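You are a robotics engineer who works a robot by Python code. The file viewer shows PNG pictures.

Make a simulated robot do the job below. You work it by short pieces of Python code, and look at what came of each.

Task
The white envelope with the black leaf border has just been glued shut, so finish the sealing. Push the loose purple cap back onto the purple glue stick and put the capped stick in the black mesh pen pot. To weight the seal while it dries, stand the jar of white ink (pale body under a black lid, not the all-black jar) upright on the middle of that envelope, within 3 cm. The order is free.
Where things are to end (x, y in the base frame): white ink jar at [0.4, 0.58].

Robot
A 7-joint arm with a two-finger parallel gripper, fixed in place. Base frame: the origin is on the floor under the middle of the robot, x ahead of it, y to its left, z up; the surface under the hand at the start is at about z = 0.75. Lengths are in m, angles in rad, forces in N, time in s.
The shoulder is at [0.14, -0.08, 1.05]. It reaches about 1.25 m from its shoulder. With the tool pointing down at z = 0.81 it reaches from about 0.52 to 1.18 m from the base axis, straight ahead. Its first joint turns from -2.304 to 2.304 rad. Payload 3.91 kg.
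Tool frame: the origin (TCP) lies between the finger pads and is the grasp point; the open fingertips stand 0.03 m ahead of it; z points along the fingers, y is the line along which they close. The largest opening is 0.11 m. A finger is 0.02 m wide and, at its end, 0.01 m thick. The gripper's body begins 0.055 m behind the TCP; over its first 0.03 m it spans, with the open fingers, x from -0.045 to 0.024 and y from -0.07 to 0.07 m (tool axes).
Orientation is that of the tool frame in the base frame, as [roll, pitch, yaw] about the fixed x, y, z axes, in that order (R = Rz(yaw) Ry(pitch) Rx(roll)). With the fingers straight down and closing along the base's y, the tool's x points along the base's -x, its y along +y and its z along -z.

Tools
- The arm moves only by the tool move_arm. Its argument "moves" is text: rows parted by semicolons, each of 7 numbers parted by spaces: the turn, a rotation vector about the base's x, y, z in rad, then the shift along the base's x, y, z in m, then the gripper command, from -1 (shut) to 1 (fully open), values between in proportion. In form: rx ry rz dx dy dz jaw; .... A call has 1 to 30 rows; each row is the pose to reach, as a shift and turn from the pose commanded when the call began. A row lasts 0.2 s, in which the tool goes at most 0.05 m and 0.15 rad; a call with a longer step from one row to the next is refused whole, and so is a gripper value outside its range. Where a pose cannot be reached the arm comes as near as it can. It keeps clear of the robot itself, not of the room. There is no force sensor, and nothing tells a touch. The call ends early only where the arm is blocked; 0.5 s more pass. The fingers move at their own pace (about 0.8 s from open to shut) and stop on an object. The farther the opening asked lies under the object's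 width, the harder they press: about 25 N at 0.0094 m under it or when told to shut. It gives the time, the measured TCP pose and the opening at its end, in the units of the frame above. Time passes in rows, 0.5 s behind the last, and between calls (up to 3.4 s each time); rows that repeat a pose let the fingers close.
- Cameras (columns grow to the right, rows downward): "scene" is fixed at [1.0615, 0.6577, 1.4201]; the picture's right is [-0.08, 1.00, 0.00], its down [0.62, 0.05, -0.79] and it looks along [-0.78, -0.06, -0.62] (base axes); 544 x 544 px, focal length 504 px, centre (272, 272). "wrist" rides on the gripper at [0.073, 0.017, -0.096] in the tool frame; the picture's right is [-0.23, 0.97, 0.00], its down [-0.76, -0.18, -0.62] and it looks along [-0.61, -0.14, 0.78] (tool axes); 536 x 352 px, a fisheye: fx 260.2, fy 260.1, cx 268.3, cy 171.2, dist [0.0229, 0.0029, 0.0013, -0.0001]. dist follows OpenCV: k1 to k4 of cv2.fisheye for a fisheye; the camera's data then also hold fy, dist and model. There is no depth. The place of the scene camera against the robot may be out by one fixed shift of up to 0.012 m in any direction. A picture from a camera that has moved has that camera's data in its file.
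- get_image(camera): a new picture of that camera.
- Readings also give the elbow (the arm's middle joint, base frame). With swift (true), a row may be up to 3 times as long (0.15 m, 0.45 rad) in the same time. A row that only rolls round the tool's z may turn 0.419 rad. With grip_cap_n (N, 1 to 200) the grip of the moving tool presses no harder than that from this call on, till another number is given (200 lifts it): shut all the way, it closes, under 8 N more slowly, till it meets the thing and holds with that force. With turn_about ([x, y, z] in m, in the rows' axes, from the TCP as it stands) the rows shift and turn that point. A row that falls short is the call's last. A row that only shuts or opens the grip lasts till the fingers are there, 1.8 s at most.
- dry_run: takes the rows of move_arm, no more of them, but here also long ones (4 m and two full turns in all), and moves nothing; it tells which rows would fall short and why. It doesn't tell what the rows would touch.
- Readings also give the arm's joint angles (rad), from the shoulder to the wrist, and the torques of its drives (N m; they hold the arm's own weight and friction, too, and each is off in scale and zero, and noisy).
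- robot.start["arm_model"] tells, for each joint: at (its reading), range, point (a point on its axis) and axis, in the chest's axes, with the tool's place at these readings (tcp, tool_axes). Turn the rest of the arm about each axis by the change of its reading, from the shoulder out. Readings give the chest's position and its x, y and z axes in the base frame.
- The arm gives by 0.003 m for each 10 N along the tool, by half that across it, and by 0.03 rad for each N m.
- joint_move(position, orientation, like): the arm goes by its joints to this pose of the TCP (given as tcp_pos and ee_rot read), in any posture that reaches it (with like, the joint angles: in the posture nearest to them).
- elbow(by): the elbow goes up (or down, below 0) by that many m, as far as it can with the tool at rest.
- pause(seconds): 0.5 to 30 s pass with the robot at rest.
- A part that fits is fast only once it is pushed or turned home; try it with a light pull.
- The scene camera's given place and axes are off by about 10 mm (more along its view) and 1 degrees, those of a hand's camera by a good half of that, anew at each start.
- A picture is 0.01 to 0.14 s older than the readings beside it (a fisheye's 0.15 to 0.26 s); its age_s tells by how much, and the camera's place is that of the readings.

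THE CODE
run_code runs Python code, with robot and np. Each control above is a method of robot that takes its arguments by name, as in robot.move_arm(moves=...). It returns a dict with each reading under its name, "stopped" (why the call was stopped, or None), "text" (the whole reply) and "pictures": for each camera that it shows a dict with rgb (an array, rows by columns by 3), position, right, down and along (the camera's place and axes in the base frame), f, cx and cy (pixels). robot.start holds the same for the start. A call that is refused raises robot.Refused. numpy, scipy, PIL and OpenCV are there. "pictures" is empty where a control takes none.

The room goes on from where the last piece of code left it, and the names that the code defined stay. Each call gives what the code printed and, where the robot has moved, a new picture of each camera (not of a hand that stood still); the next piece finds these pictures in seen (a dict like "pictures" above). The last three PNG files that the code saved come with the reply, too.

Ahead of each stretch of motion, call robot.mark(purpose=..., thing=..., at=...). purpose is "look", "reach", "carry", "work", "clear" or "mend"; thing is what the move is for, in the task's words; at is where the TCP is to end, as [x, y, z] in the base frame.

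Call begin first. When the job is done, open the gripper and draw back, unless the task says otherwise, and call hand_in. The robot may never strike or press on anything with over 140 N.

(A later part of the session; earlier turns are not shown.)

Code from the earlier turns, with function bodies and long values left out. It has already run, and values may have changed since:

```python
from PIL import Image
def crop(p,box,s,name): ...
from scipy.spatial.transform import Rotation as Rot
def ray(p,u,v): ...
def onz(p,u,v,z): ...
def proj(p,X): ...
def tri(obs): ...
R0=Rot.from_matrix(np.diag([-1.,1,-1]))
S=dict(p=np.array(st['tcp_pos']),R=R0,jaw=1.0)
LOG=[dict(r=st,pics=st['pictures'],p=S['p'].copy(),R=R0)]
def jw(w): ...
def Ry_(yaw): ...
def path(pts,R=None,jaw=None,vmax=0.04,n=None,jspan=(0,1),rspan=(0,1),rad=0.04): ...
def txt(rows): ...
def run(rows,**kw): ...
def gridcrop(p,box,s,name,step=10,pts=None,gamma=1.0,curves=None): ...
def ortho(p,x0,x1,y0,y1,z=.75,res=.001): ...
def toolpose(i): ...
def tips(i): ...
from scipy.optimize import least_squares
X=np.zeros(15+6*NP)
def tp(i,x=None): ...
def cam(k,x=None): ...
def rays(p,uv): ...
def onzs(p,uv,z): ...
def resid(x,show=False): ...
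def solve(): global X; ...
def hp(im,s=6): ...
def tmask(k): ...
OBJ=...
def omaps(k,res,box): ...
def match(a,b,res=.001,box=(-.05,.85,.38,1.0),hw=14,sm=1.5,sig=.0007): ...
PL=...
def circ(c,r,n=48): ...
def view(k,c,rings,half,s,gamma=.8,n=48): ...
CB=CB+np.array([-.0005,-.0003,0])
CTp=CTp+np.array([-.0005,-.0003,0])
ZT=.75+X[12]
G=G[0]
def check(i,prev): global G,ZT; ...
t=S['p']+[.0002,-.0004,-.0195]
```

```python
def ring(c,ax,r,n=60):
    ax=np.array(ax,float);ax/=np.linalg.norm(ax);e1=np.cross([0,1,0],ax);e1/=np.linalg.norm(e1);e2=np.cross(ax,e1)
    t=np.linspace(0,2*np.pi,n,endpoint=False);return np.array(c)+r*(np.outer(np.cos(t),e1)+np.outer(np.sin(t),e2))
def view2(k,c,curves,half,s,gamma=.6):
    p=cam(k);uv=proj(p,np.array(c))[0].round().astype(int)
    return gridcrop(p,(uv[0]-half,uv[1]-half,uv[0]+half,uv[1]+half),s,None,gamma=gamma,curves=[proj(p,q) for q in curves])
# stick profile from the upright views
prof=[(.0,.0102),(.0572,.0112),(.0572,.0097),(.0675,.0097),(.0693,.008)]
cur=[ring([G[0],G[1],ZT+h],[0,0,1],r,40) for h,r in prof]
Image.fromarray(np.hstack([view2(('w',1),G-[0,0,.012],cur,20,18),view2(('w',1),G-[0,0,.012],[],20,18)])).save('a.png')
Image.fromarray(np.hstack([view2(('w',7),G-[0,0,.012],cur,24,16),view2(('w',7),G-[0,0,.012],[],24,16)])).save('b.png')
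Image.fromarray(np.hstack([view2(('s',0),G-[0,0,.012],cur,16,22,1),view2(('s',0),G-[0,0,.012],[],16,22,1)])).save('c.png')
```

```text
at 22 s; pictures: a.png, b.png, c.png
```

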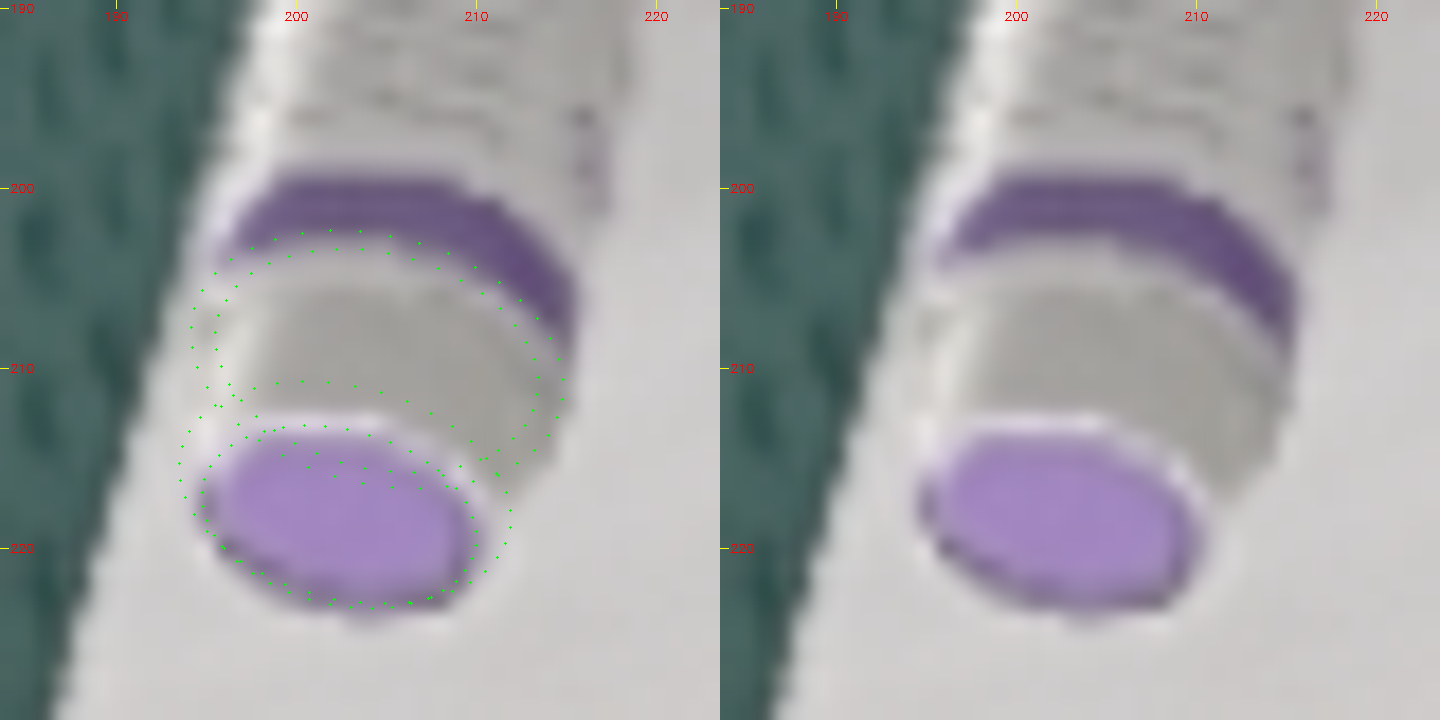

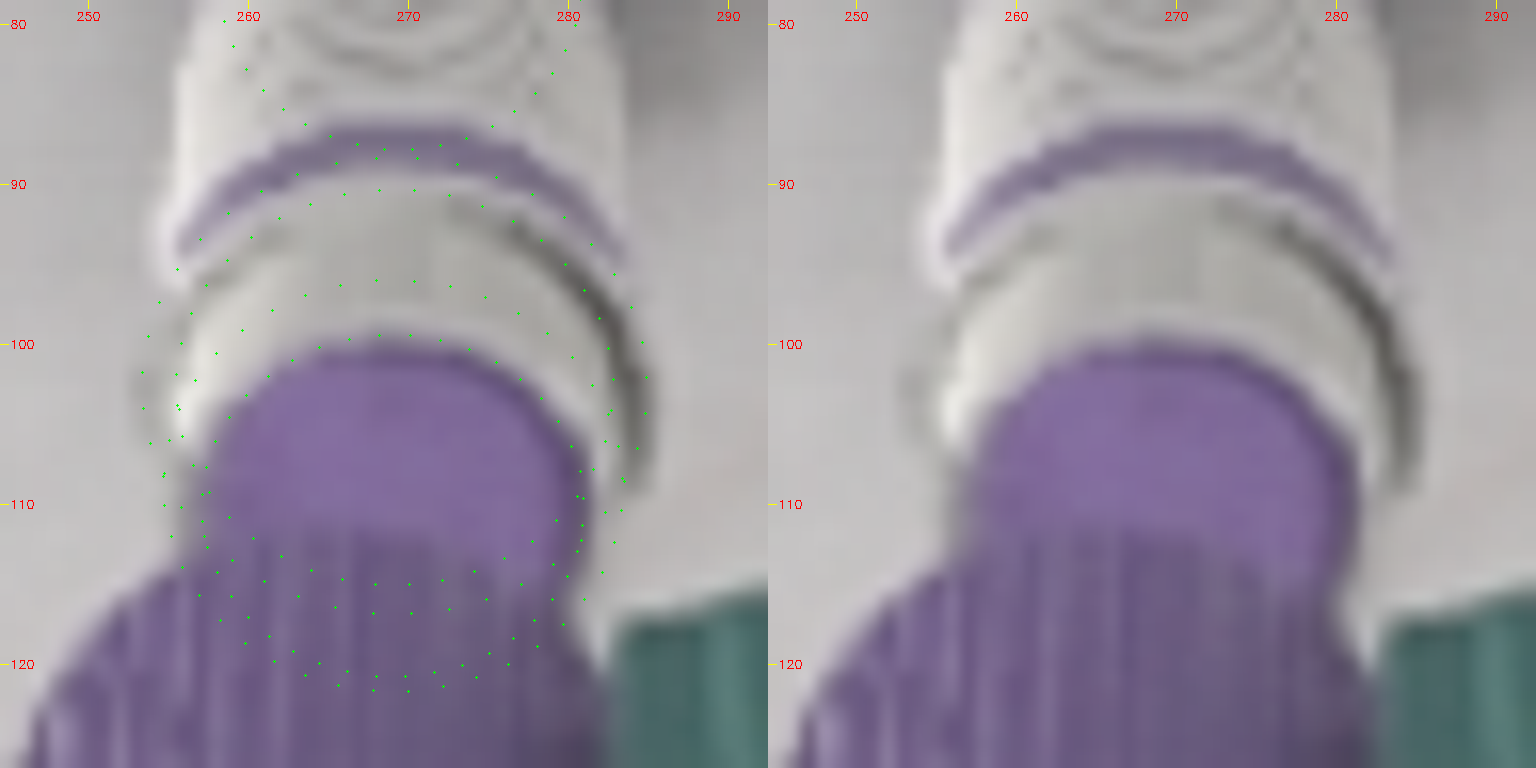

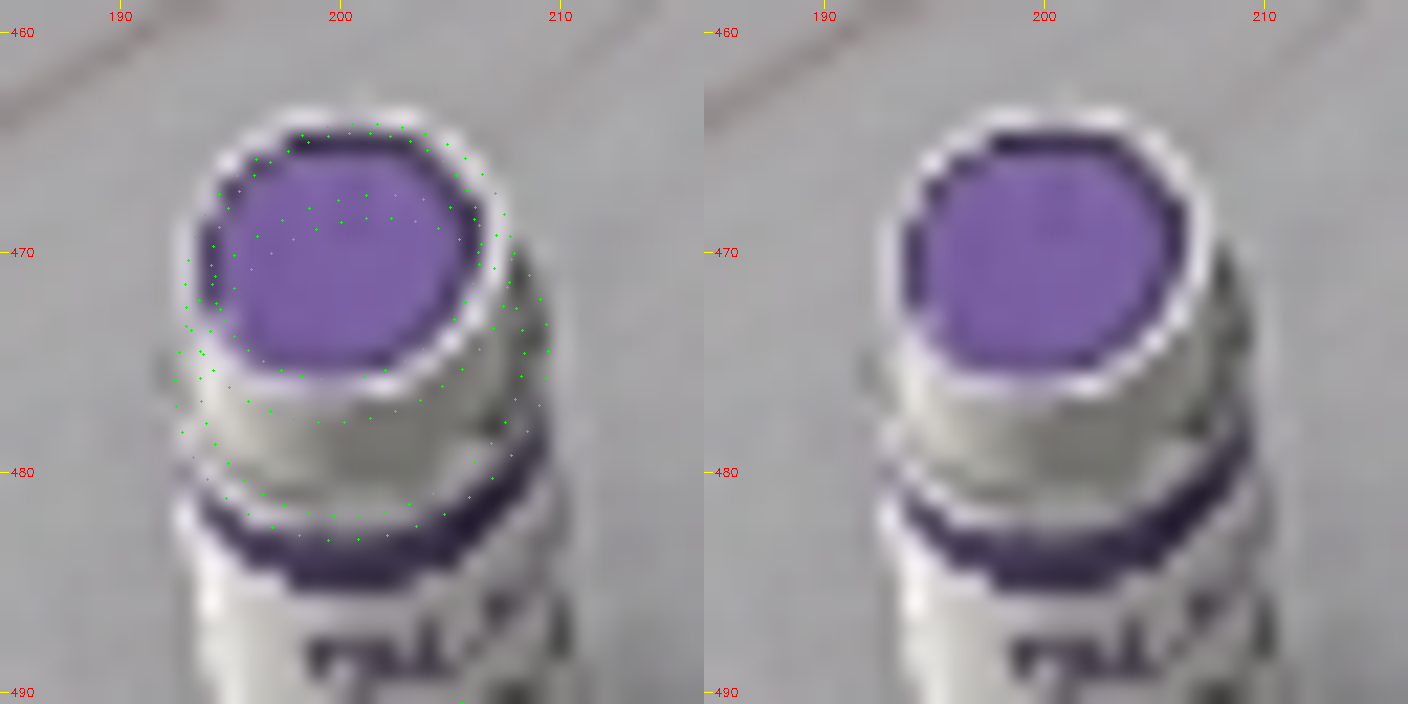

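```python
def axv(a,b=0): return np.array([np.sin(a)*np.cos(b),np.sin(b),np.cos(a)*np.cos(b)])
def fitres(k,pts,curve):
    c=proj(cam(k),curve);return np.array([np.min(np.linalg.norm(c-q,axis=1)) for q in pts])
RC=.0112;HC=.026
top_w=[(264,132.2),(253,135),(246,141.3),(242.2,153),(245,165.5),(253,173.3),(264.5,176.4),(276,173),(283,165.5),(285.5,156),(277,136.3)]
bot_s=[(192.3,480.5),(195,482),(199,483),(203,482),(207,480)]
def f(z):
    c=z[:3];ax=axv(z[3],z[4])
    return np.r_[fitres(('w',10),top_w,ring(c+ax*HC/2,ax,RC,600)),fitres(('s',10),bot_s,ring(c-ax*HC/2,ax,RC,600)),z[4]/.03]
s=least_squares(f,[.712,.5425,.825,-.5,0],x_scale=[.001]*3+[.05]*2,diff_step=1e-4);print(s.x,s.fun.round(1));cz=s.x
sh_w=[(253.5,132.5),(258,128),(263,126.2),(268,125.7),(274,126.6),(279,129),(282,132)]
sh_s=[(192.5,482.5),(194.5,485.5),(199,487),(203,486.3),(206.5,483.5)]
def sbase(a,b):
    ax=axv(a,b);d=np.r_[ax[:2],0];d/=np.linalg.norm(d)+1e-9
    piv=np.array([G[0],G[1],ZT])+d*.01
    e=d-ax*(d@ax);e/=np.linalg.norm(e);return piv-e*.01,ax
def f2(z):
    b,ax=sbase(z[0],z[1]);c=b+ax*z[2]
    return np.r_[fitres(('w',10),sh_w,ring(c,ax,.0102,600)),fitres(('s',10),sh_s,ring(c,ax,.0102,600))]
s=least_squares(f2,[.15,0.01,.059],x_scale=[.02,.02,.001],diff_step=1e-3);print(s.x,s.fun.round(1));sz=s.x
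b,ax=sbase(*sz[:2]);ca=axv(cz[3],cz[4])
print('stick top',b+ax*.0693,'edges',ring(b+ax*.0693,ax,.0095,2),'cap rim',ring(cz[:3]-ca*HC/2,ca,RC,2))
cur=[ring(cz[:3]+ca*HC/2,ca,RC),ring(cz[:3]-ca*HC/2,ca,RC),ring(b,ax,.01),ring(b+ax*sz[2],ax,.0102)]
Image.fromarray(np.hstack([view2(('w',10),G,cur,56,7),view2(('s',10),G,cur,28,14)])).save('a.png')
```

```text
[ 0.7102  0.5424  0.8257 -0.4291  0.0002] [0.  0.2 0.4 0.6 0.1 0.1 0.1 0.1 0.4 0.8 0.3 0.1 0.2 0.1 0.3 0.  0. ]
[0.127  0.0033 0.0591] [0.2 0.2 0.1 0.  0.1 0.1 0.2 0.  0.  0.2 0.1 0.3]
stick top [0.7159 0.542  0.8176] edges [[0.7253 0.542  0.8164]
 [0.7065 0.542  0.8188]] cap rim [[0.7258 0.5424 0.8185]
 [0.7054 0.5424 0.8092]]
at 22 s; pictures: a.png
```

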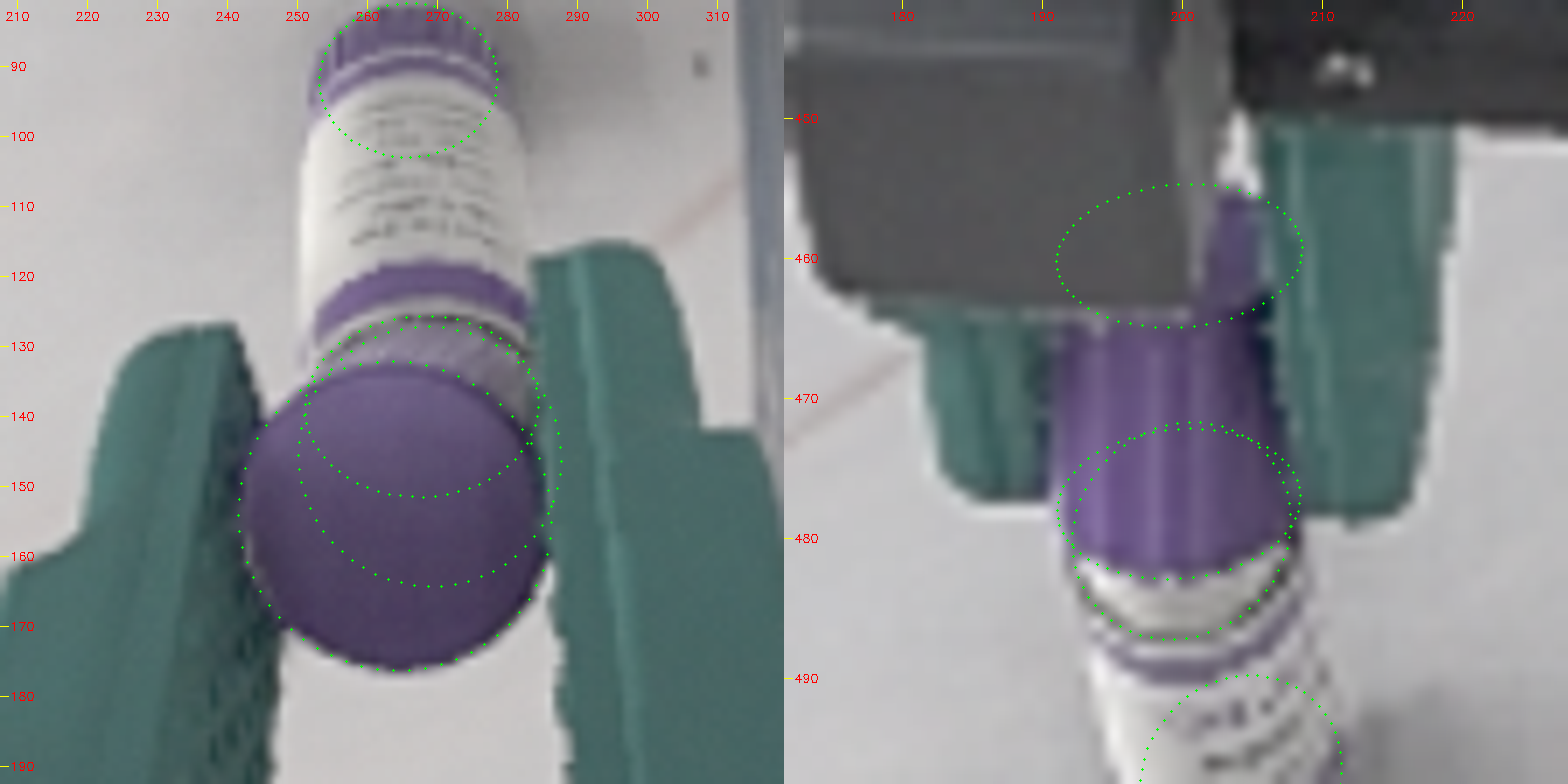

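```python
p10,R10=tp(10)
CC=R10.T@(cz[:3]-p10);CA=R10.T@ca
d=[(0,0,.004),(0,0,.008),(-.001,0,.0105),(-.003,-.0002,.012),(-.005,-.0003,.013),(-.0064,-.0003,.0135)]
rows=np.array([np.r_[0,0,0,q,-1] for q in d])
robot.mark(purpose='mend',thing='purple cap',at=(S['p']+d[-1]).tolist())
r=run(rows)
```

```text
11 stopped None cmd [0.6995 0.5411 0.8495] tcp [0.701, 0.5416, 0.8512] [3.14, -0.002, -3.14] w 0.0221 t 23.1 
  q [-0.845, 0.871, -0.014, 1.449, 0.017, 0.82, 0.82] 
  tq [0.32, -50.83, -2.93, -14.44, 0.09, 0.11, -0.16] []
at 23 s; pictures: scene, wrist
```

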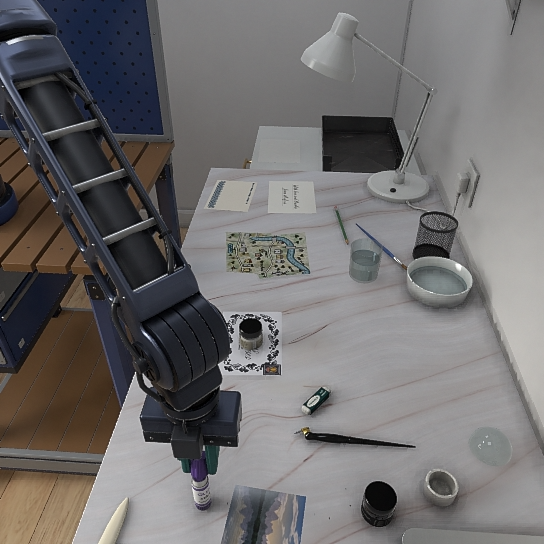

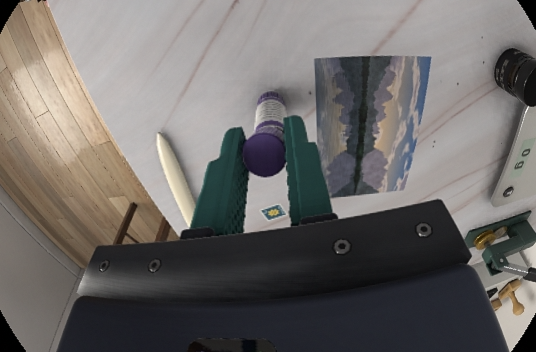

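```python
LOG[-1]['pics']=dict(seen)
import io,contextlib
def reg(i,prevs):
    global ZT,G
    for j in prevs: PL[(('w',j),('w',i))]=match(('w',j),('w',i),sig=.0004,sm=1.2)
    PL[(('s',0),('w',i))]=match(('s',0),('w',i),sig=.0007)
    with contextlib.redirect_stdout(io.StringIO()): solve()
    ZT=.75+X[12]
    G=tri([(cam(('s',0)),200.1,470),(cam(('w',1)),202.4,218.4),(cam(('w',7)),269.2,110.4)])[0]
    p,R=tp(i);print('G',G,'ZT',ZT,'tcp',p,p-S['p'],Rot.from_matrix(R@R0.as_matrix().T).as_rotvec(),[len(PL[(('w',j),('w',i))]) for j in prevs])
reg(11,[9])
def show(i,extra=[]):
    p,R=tp(i);c=p+R@CC;a=R@CA
    print('cap bottom',c-a*HC/2,'axis',a,'rim',ring(c-a*HC/2,a,RC,2))
    cur=[ring(c+a*HC/2,a,RC),ring(c-a*HC/2,a,RC),ring([G[0],G[1],ZT],[0,0,1],.01),ring([G[0],G[1],ZT+.059],[0,0,1],.0112)]+extra
    Image.fromarray(np.hstack([view2(('w',i),G,cur,56,8),view2(('w',i),G,[],56,8)])).save('a.png')
    Image.fromarray(np.hstack([view2(('s',i),G-[0,0,.02],cur,32,14),view2(('s',i),G-[0,0,.02],[],32,14)])).save('b.png')
show(11)
```

```text
G [0.7069 0.5418 0.8171] ZT 0.7477484856786158 tcp [0.7031 0.5414 0.8498] [0.0036 0.0003 0.0002] [0.0019 0.0013 0.0013] [53]
cap bottom [0.7112 0.5412 0.8174] axis [-0.4162  0.0019  0.9093] rim [[0.7214 0.5412 0.822 ]
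 [0.7011 0.5412 0.8127]]
at 23 s; pictures: a.png, b.png
```

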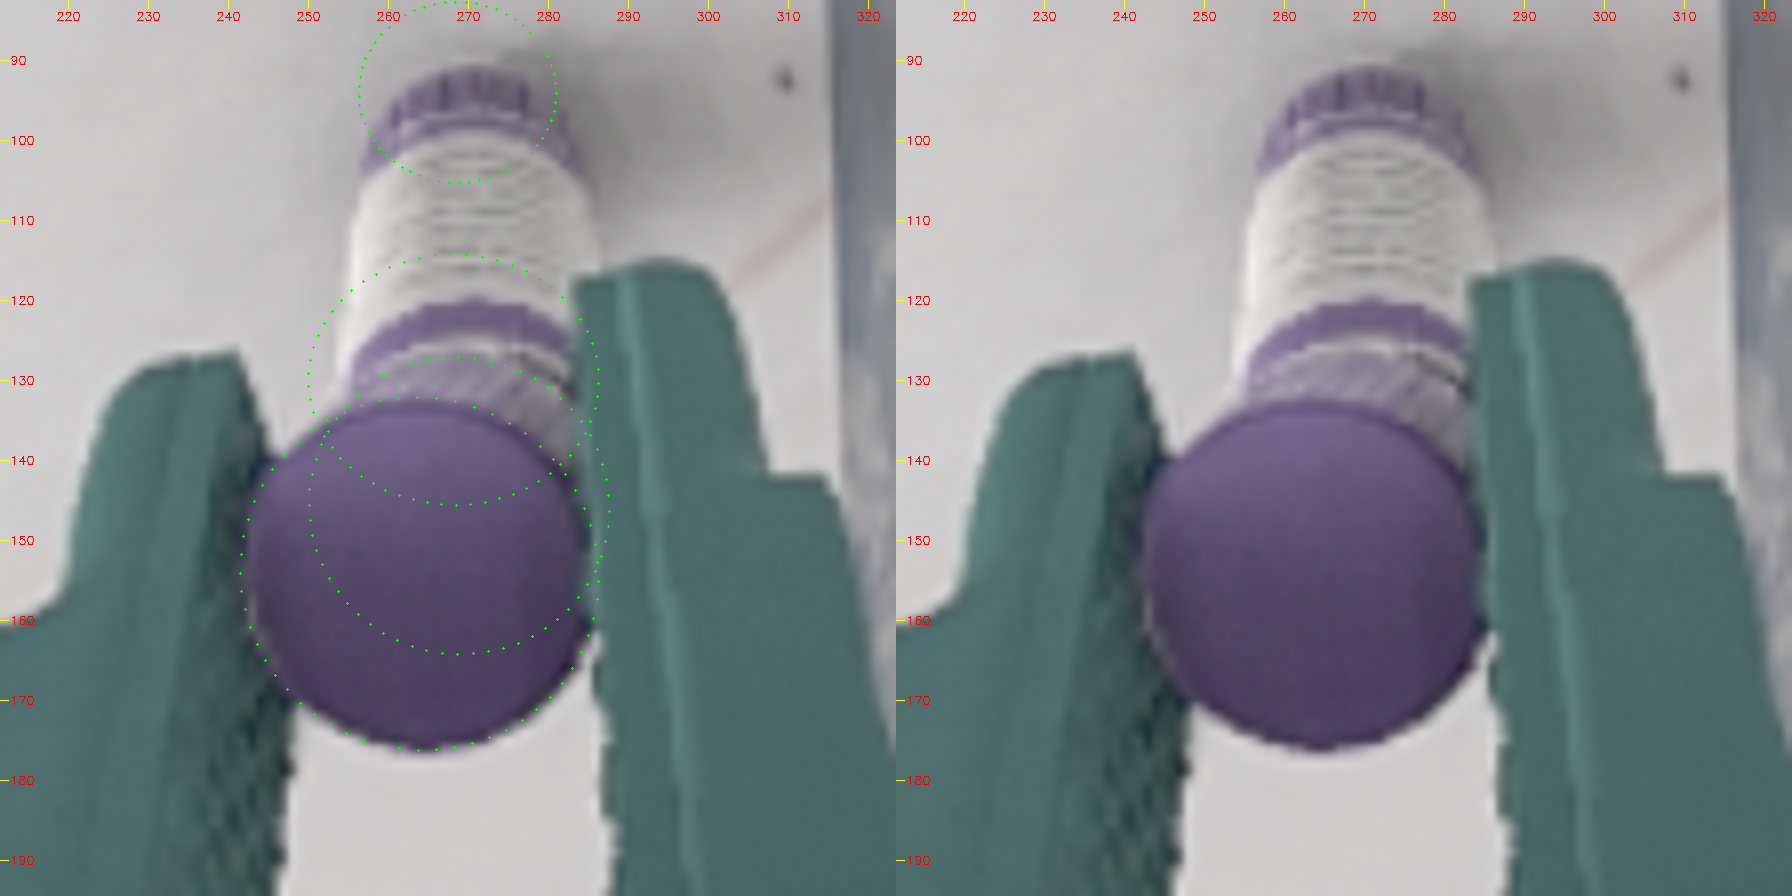

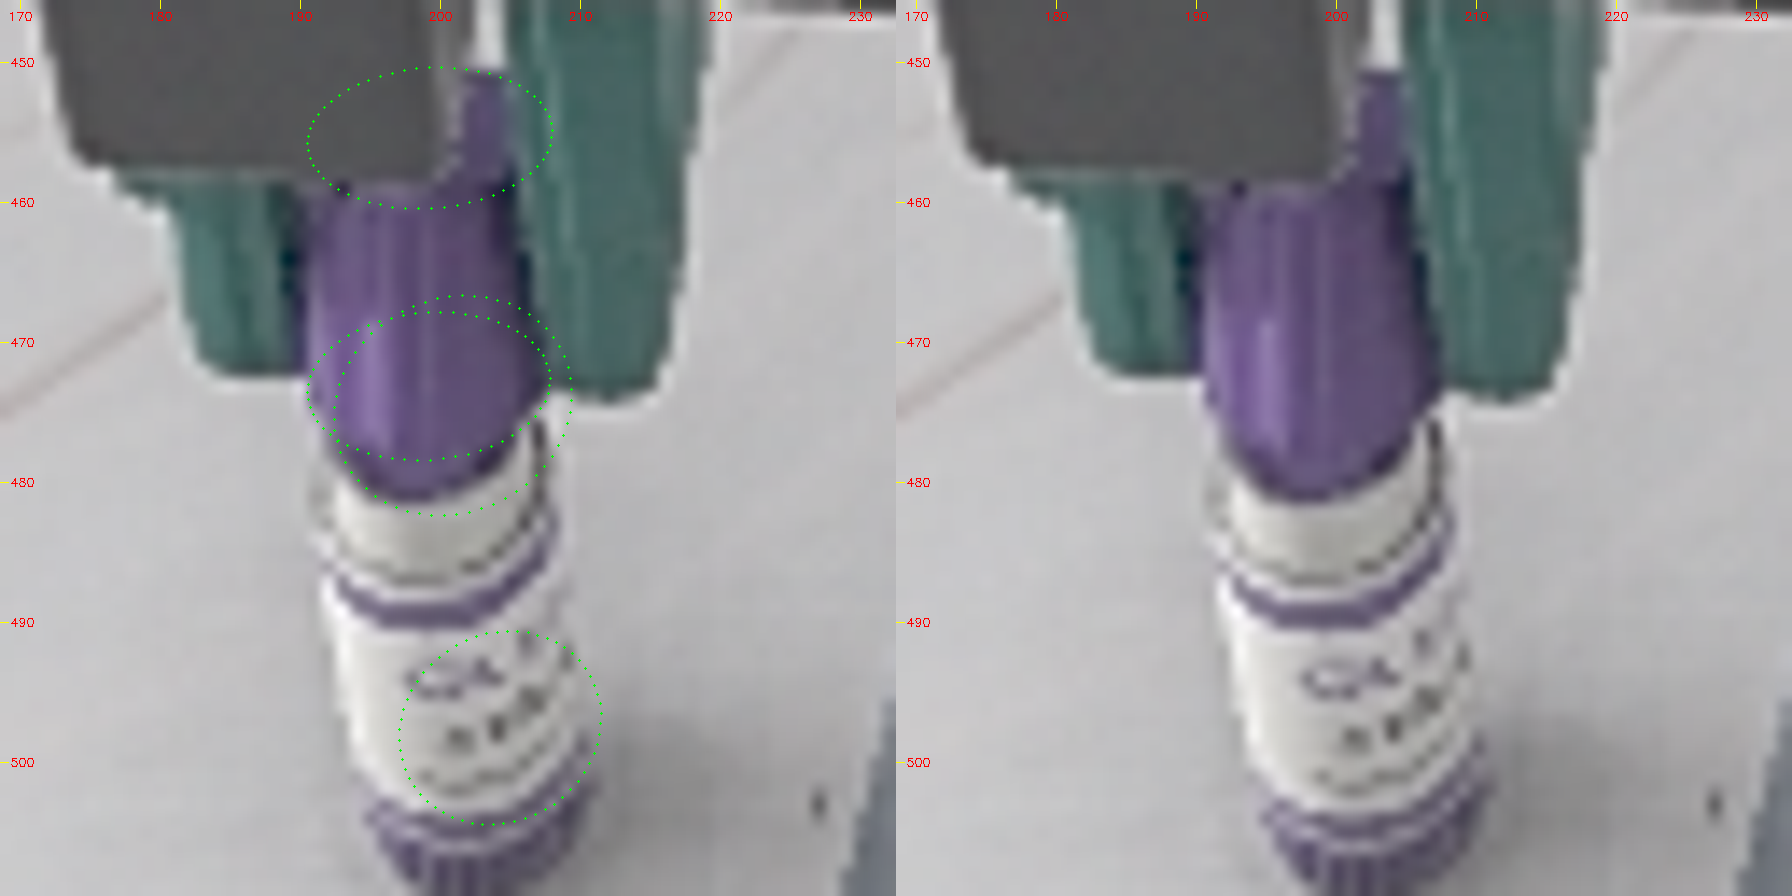

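```python
from scipy.ndimage import map_coordinates
def arc(c,ax,r,ang):
    ax=np.array(ax,float);ax/=np.linalg.norm(ax);e1=np.cross([0,1,0],ax);e1/=np.linalg.norm(e1);e2=np.cross(ax,e1)
    t=np.radians(ang);return np.array(c)+r*(np.outer(np.cos(t),e1)+np.outer(np.sin(t),e2))
def feat(k,c,ax,r,ang,kind,rng=2.5,ch=1):
    p=cam(k);ang=np.array(ang,float);uv=proj(p,arc(c,ax,r,ang));t=proj(p,arc(c,ax,r,ang+1))-uv;t/=np.linalg.norm(t,axis=1)[:,None]
    n=np.c_[t[:,1],-t[:,0]];n*=np.sign(((uv-proj(p,np.array(c)))*n).sum(1))[:,None]
    im=p['rgb'][:,:,ch].astype(float);s=np.arange(-rng,rng+.01,.1);out=[]
    for q,nn,tt in zip(uv,n,t):
        def prof(s): return np.mean([map_coordinates(im,[q[1]+s*nn[1]+o*tt[1],q[0]+s*nn[0]+o*tt[0]],order=1) for o in(-.7,0,.7)],axis=0)
        if kind=='ridge':
            v=prof(s);w=np.clip((v.max()+v.min())/2-v,0,None)
        else:
            g=(prof(s+.5)-prof(s-.5))*kind;w=np.clip(g-.5*g.max(),0,None)
        out.append(q+nn*(w@s)/(w.sum()+1e-9))
    return np.array(out)
def cres(k,pts,c,ax,r):
    cu=proj(cam(k),ring(c,ax,r,360));o=[]
    cc=cu.mean(0)
    for q in pts:
        j=np.argmin(np.linalg.norm(cu-q,axis=1));t=cu[(j+1)%360]-cu[j-1];n=np.array([t[1],-t[0]])/np.linalg.norm(t);n*=np.sign(n@(cu[j]-cc));o.append(n@(q-cu[j]))
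    return np.array(o)
def facing(k,c,half=55,n=13):
    d=cam(k)['position']-c;return np.degrees(np.arctan2(d[1],d[0]))+np.linspace(-half,half,n)
Z=np.array([0,0,1.])
# upper band of the upright stick, before the mishap
z=np.array([G[0],G[1],ZT+.0548,.0113]);ks=[('s',0),('s',8),('s',9),('w',1),('w',7),('w',8),('w',9)]
for it in range(3):
    F={k:feat(k,z[:3],Z,z[3],facing(k,z[:3],45),'ridge',3) for k in ks}
    s=least_squares(lambda z:np.concatenate([cres(k,F[k],z[:3],Z,z[3]) for k in ks]+[[(z[3]-.0113)/.0003]]),z,x_scale=.001,diff_step=1e-4);z=s.x
print('band',z,[ (k,cres(k,F[k],z[:3],Z,z[3]).mean().round(2)) for k in ks]);BAND=z.copy()
z=np.array([G[0],G[1],ZT,.0103])
for it in range(3):
    F={k:feat(k,z[:3],Z,z[3],facing(k,z[:3],45),1,2) for k in ks}
    s=least_squares(lambda z:np.concatenate([cres(k,F[k],z[:3],Z,z[3]) for k in ks]+[[(z[2]-ZT)/.0003]]),z,x_scale=.001,diff_step=1e-4);z=s.x
print('base',z,[ (k,cres(k,F[k],z[:3],Z,z[3]).mean().round(2)) for k in ks]);BASE=z.copy()
def locate(k,ref,guess,kind,half=40,rng=3):
    z=np.array(guess,float)
    for it in range(4):
        c=np.r_[z,ref[2]];F=feat(k,c,Z,ref[3],facing(k,c,half),kind,rng)
        z=least_squares(lambda z:cres(k,F,np.r_[z,ref[2]],Z,ref[3]),z,x_scale=.001,diff_step=1e-4).x
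    return z
for k in [('s',0),('s',9),('w',8),('w',9)]: print(k,locate(k,BAND,G[:2],'ridge'),locate(k,BASE,G[:2],1,rng=2))
for k in [('s',11),('w',11)]: print(k,locate(k,BAND,[.7148,.5412],'ridge'),locate(k,BASE,[.7148,.5412],1,rng=2))
```

```text
band [0.707  0.5417 0.8025 0.011 ] [(('s', 0), np.float64(0.08)), (('s', 8), np.float64(-0.09)), (('s', 9), np.float64(-0.11)), (('w', 1), np.float64(0.04)), (('w', 7), np.float64(-0.14)), (('w', 8), np.float64(0.08)), (('w', 9), np.float64(-0.04))]
base [0.707  0.5417 0.7478 0.0103] [(('s', 0), np.float64(-0.0)), (('s', 8), np.float64(-0.01)), (('s', 9), np.float64(-0.01)), (('w', 1), np.float64(-0.05)), (('w', 7), np.float64(-0.08)), (('w', 8), np.float64(0.09)), (('w', 9), np.float64(0.02))]
('s', 0) [0.7072 0.5417] [0.707  0.5417]
('s', 9) [0.7069 0.5418] [0.707  0.5417]
('w', 8) [0.7069 0.5418] [0.707  0.5418]
('w', 9) [0.707  0.5418] [0.707  0.5417]
('s', 11) [0.7144 0.5414] [0.7146 0.5416]
('w', 11) [0.7146 0.5418] [0.7145 0.5415]
at 23 s; pictures: none, as the robot has not moved
```

```python
G2=np.array([.7145,.5416,.8171])
p,R=tp(11);c=p+R@CC;a=R@CA
rim=ring(c-a*HC/2,a,.0100,2)[1];lev=rim-p;print(rim,lev)
def rollrow(th,tr,lev):
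    Rr=Rot.from_rotvec([0,th,0]);return np.r_[0,th,0,lev-Rr.apply(lev)+np.array(tr),-1]
rows=np.array([rollrow(0,(.002,.0002,.0002),lev),rollrow(0.01,(.0042,.0003,.0003),lev),rollrow(.04,(.0055,.0003,.0003),lev),rollrow(.10,(.0055,.0003,.0003),lev),rollrow(.17,(.0055,.0003,.0003),lev),rollrow(.22,(.0055,.0003,.0003),lev),rollrow(.24,(.0055,.0003,.0003),lev)])
print(robot.dry_run(moves=txt(np.vstack([rows,rollrow(.45,(.0055,0,0),lev)])))['text'])
robot.mark(purpose='mend',thing='purple cap',at=(S['p']+rows[-1][3:6]).tolist())
r=run(rows)
```

```text
[0.7022 0.5412 0.8132] [-0.001  -0.0002 -0.0366]
every row is in reach
12 stopped None cmd [0.7137 0.5414 0.8486] tcp [0.716, 0.5423, 0.8488] [-3.141, -0.242, -3.138] w 0.0221 t 24.9 
  q [-0.735, 0.953, 0.086, 1.302, 0.113, 1.065, 0.723] 
  tq [0.79, -52.58, -0.91, -15.36, 0.37, 0.31, -0.21] []
at 25 s; pictures: scene, wrist
```

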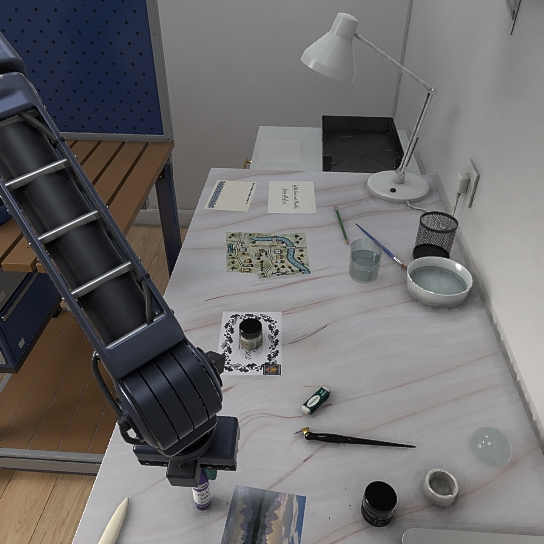

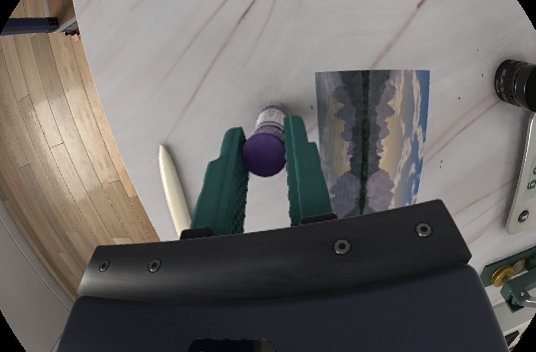

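```python
LOG[-1]['pics']=dict(seen)
OBJ[2]=(.712,.5416,.02,.08)
reg(12,[11,9])
def show(i,g=None):
    g=G2 if g is None else g
    p,R=tp(i);c=p+R@CC;a=R@CA
    print('cap bottom',c-a*HC/2,'axis',a,'inner rim',ring(c-a*HC/2,a,.01,2))
    cur=[ring(c+a*HC/2,a,RC),ring(c-a*HC/2,a,RC),ring([g[0],g[1],ZT],[0,0,1],.0103),ring([g[0],g[1],BAND[2]],[0,0,1],.011)]
    Image.fromarray(np.hstack([view2(('w',i),g,cur,48,9),view2(('w',i),g,[],48,9)])).save('a.png')
    Image.fromarray(np.hstack([view2(('s',i),g-[0,0,.03],cur,32,14),view2(('s',i),g-[0,0,.03],[],32,14)])).save('b.png')
    for k in [('s',i),('w',i)]:
        try: print(k,locate(k,BAND,g[:2],'ridge'),locate(k,BASE,g[:2],1,rng=2))
        except Exception as e: print(e)
show(12)
```

```text
G [0.7069 0.5418 0.817 ] ZT 0.7476542240869828 tcp [0.7158 0.5424 0.8489] [0.0021 0.001  0.0003] [-0.001   0.2408  0.0042] [56, 54]
cap bottom [0.716  0.5421 0.8155] axis [-0.1887  0.0038  0.982 ] inner rim [[0.7258 0.5421 0.8173]
 [0.7062 0.5421 0.8136]]
('s', 12) [0.7149 0.5414] [0.7147 0.5416]
('w', 12) [0.7179 0.5412] [0.7145 0.5416]
at 25 s; pictures: a.png, b.png
```

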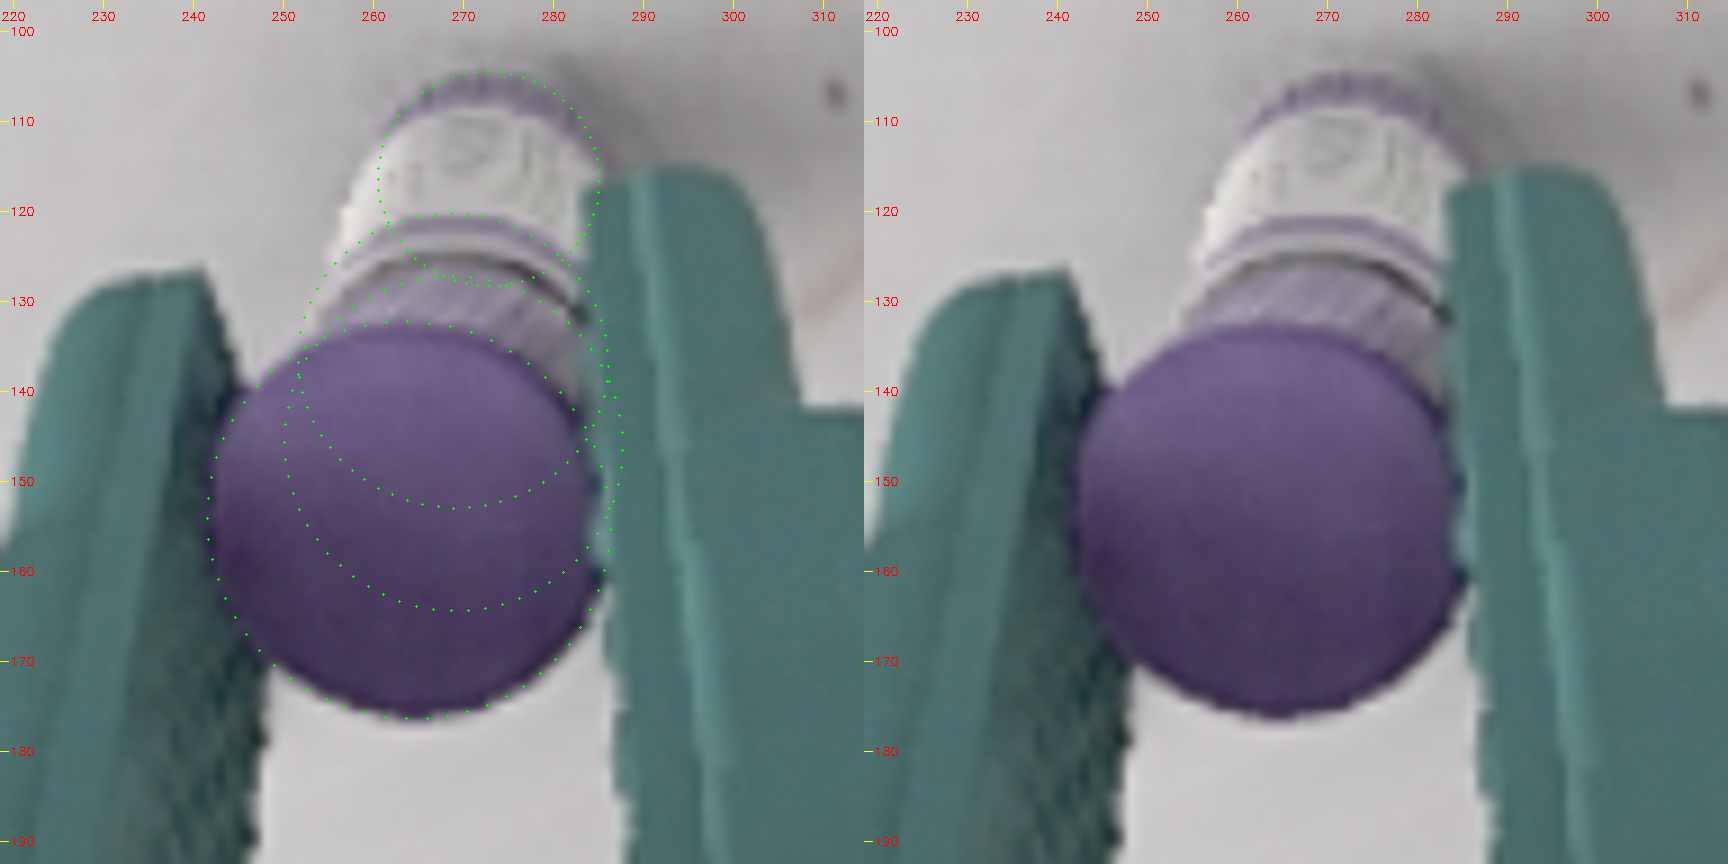

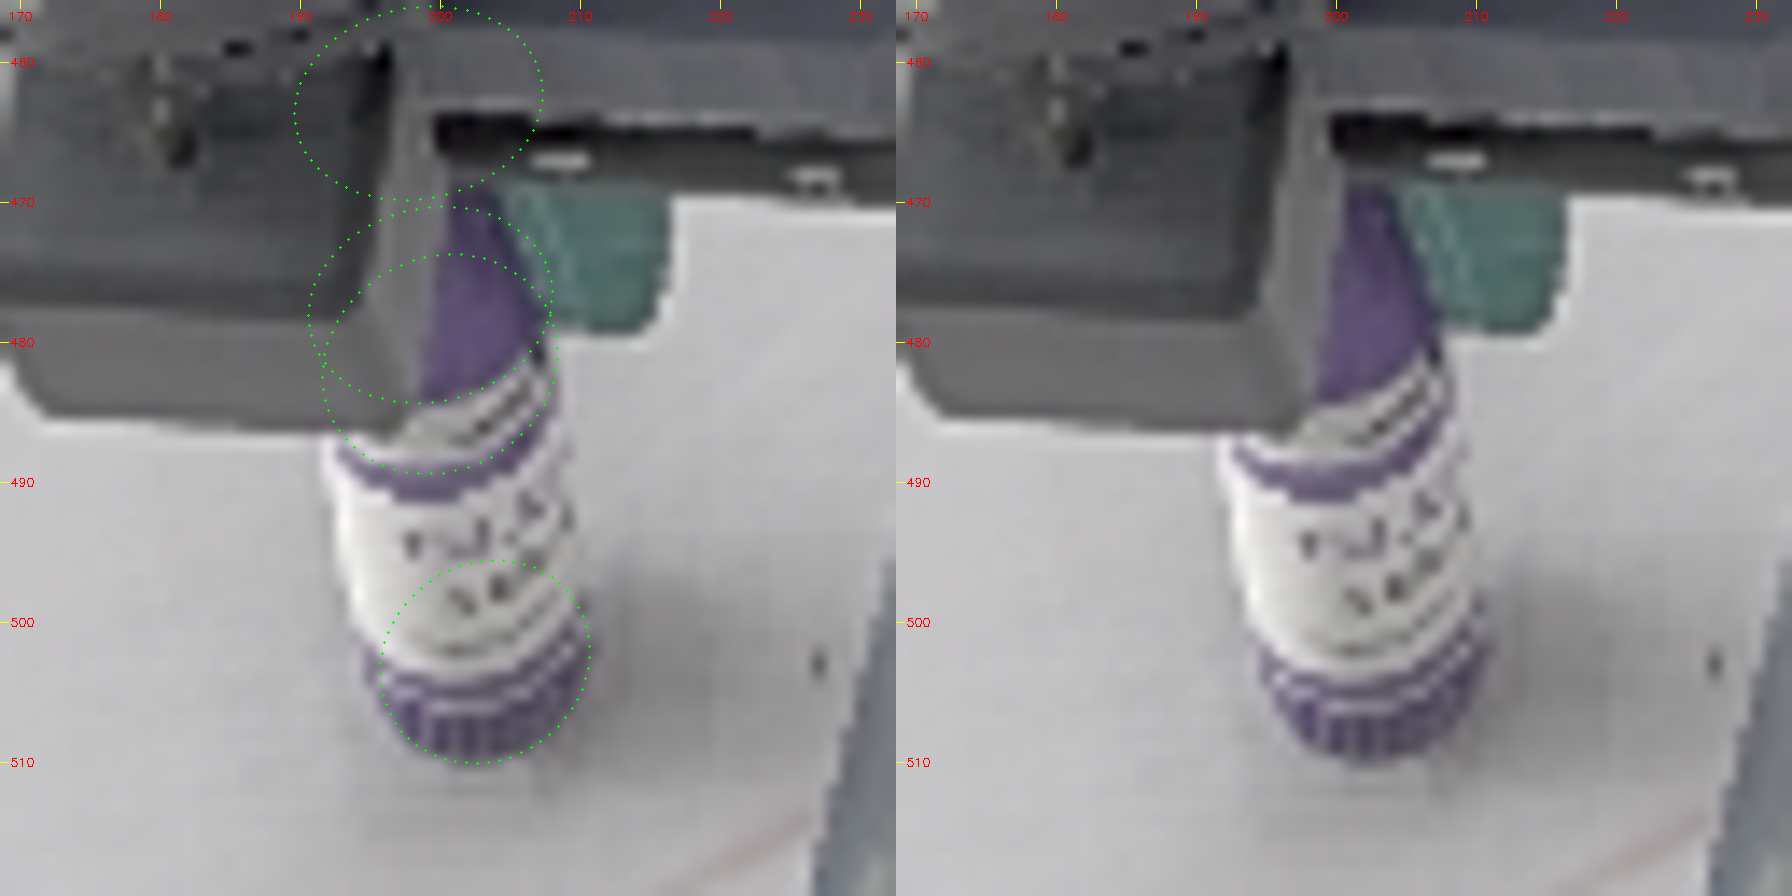

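```python
p,R=tp(12);c=p+R@CC;a=R@CA
rim=ring(c-a*HC/2,a,.0100,2)[1];lev=rim-p
TH=.175
rows=np.array([rollrow(.03,(0,0,0),lev),rollrow(.08,(0,-.0001,0),lev),rollrow(.13,(0,-.0002,0),lev),rollrow(.165,(0,-.0003,-.0004),lev),rollrow(TH,(0,-.0004,-.0015),lev),
 rollrow(TH,(-.0003,-.0004,-.0035),lev),rollrow(TH,(-.0006,-.0004,-.0058),lev),rollrow(TH,(-.0007,-.0004,-.0075),lev)])
robot.mark(purpose='work',thing='purple cap',at=(S['p']+rows[-1][3:6]).tolist())
r=run(rows)
```

```text
13 stopped None cmd [0.719  0.541  0.8389] tcp [0.7202, 0.5404, 0.8422] [3.139, -0.417, 3.14] w 0.0221 t 26.8 
  q [-0.675, 1.025, 0.14, 1.199, 0.178, 1.232, 0.682] 
  tq [1.83, -49.14, -1.64, -12.5, -0.19, -0.18, -0.17] []
at 27 s; pictures: scene, wrist
```

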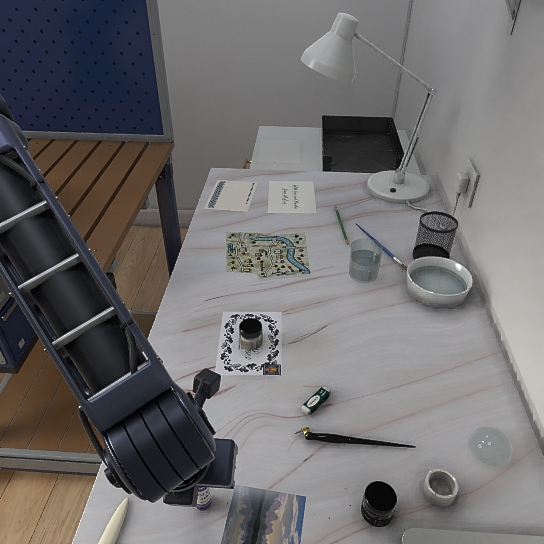

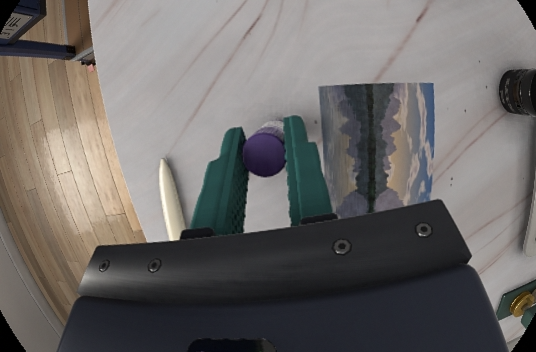

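```python
LOG[-1]['pics']=dict(seen)
reg(13,[12,11]);show(13)
```

```text
G [0.7068 0.5417 0.8175] ZT 0.7481434792993745 tcp [0.7209 0.5413 0.8414] [0.0019 0.0003 0.0026] [ 0.0023  0.4173 -0.0011] [58, 50]
cap bottom [0.7153 0.541  0.8085] axis [-0.0132  0.0022  0.9999] inner rim [[0.7253 0.541  0.8086]
 [0.7053 0.541  0.8083]]
('s', 13) [0.7118 0.5403] [0.7145 0.5414]
('w', 13) [0.7188 0.5443] [0.713  0.5439]
at 27 s; pictures: a.png, b.png
```

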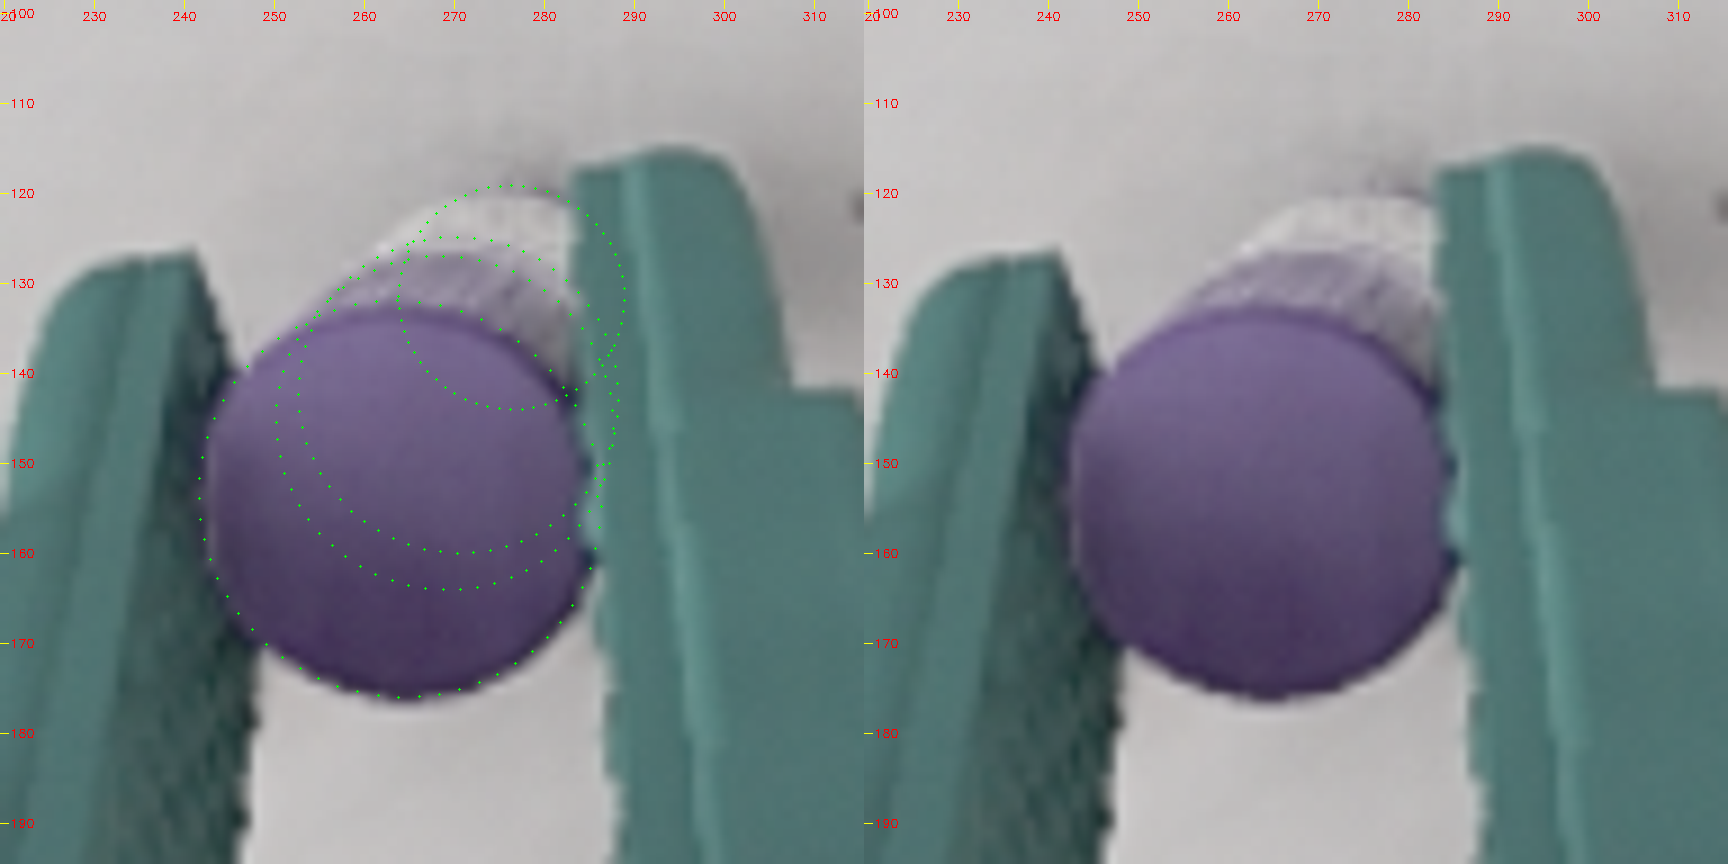

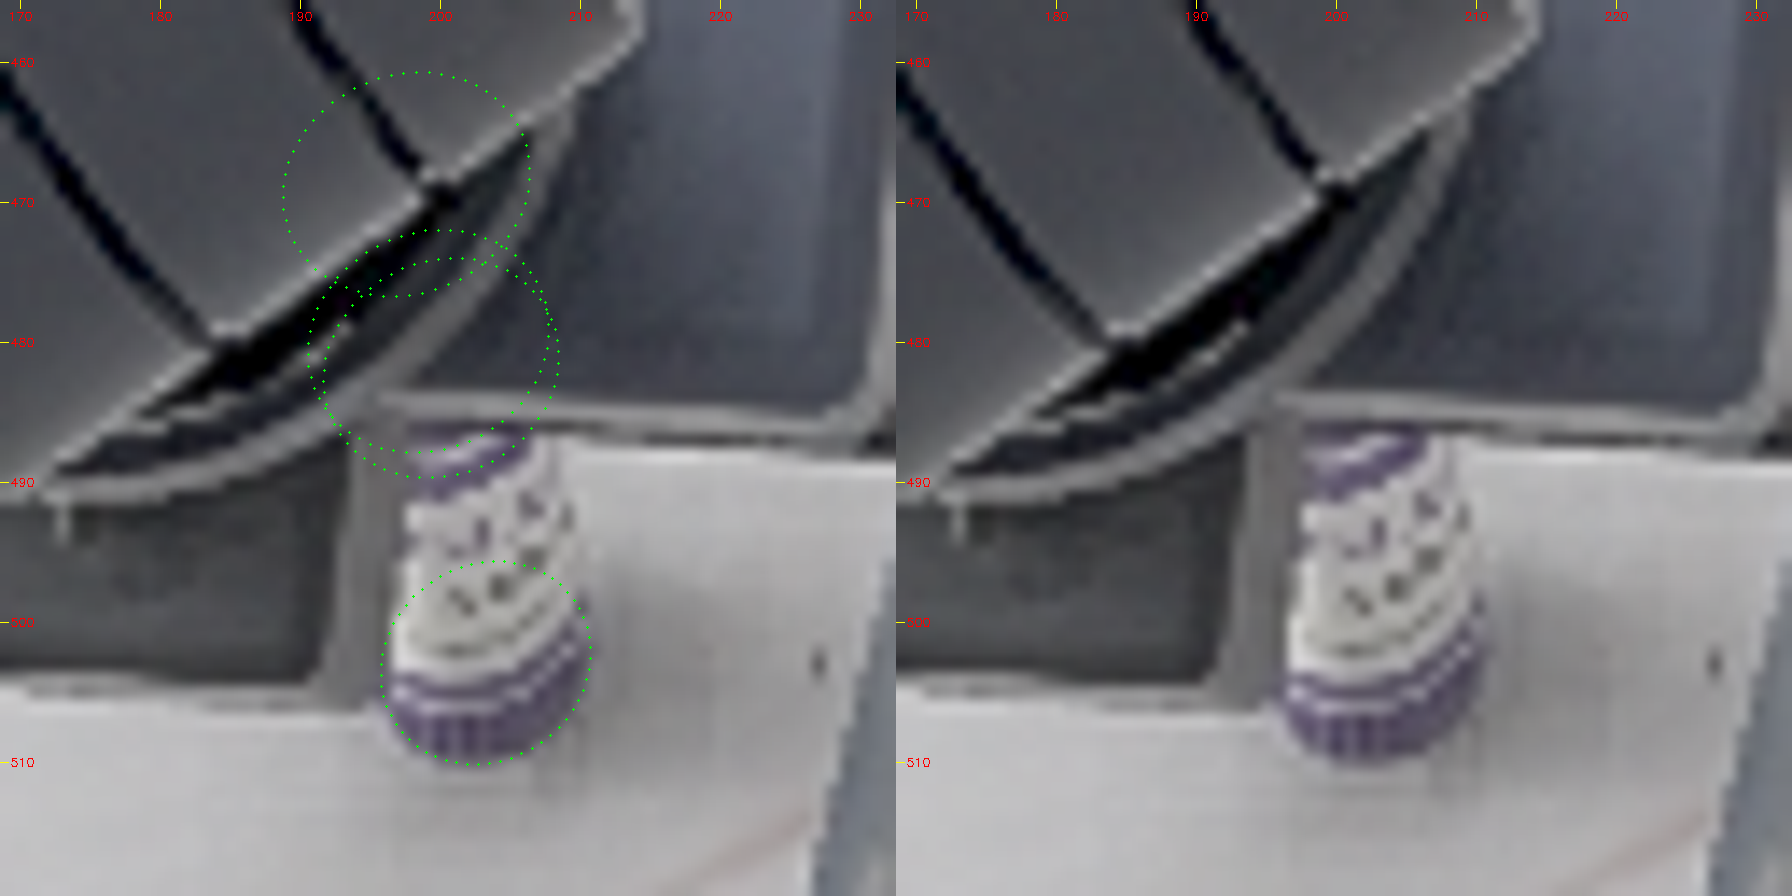

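```python
t=S['p']+[-.0003,.0002,-.007]
robot.mark(purpose='work',thing='purple cap',at=t.tolist())
r=run(path([t],n=4))
```

```text
14 stopped None cmd [0.7187 0.5412 0.8319] tcp [0.7203, 0.5406, 0.8419] [3.14, -0.42, 3.139] w 0.0221 t 27.8 
  q [-0.675, 1.026, 0.14, 1.196, 0.178, 1.234, 0.682] 
  tq [1.92, -37.56, -3.01, -8.21, -0.86, -1.46, -0.21] []
at 28 s; pictures: scene, wrist
```

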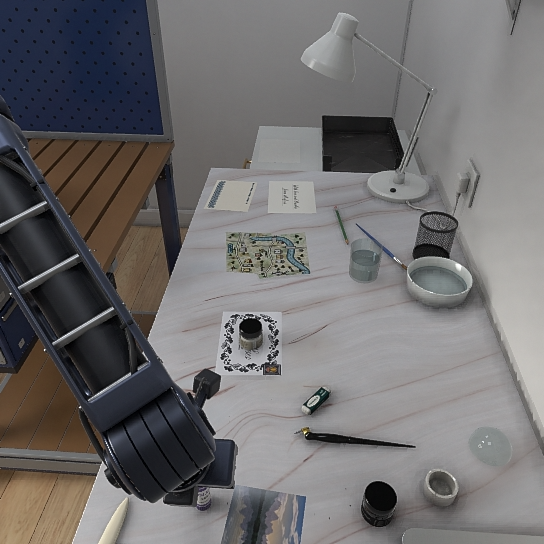

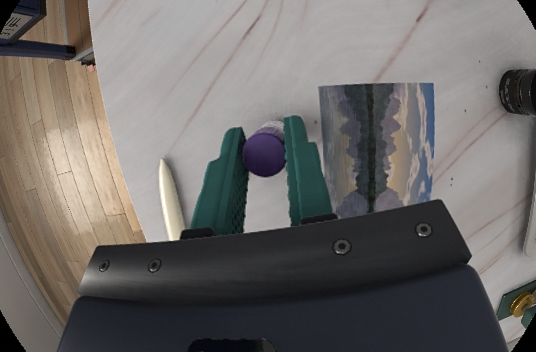

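```python
LOG[-1]['pics']=dict(seen)
reg(14,[13,12]);show(14)
```

```text
G [0.7067 0.5416 0.818 ] ZT 0.7486010430578437 tcp [0.721  0.5413 0.8413] [0.0023 0.0001 0.0094] [ 0.0019  0.4198 -0.0012] [66, 58]
cap bottom [0.7153 0.541  0.8084] axis [-0.0107  0.0026  0.9999] inner rim [[0.7253 0.541  0.8085]
 [0.7053 0.541  0.8082]]
('s', 14) [0.7114 0.5372] [0.7143 0.5411]
('w', 14) [0.7188 0.5442] [0.7134 0.544 ]
at 28 s; pictures: a.png, b.png
```

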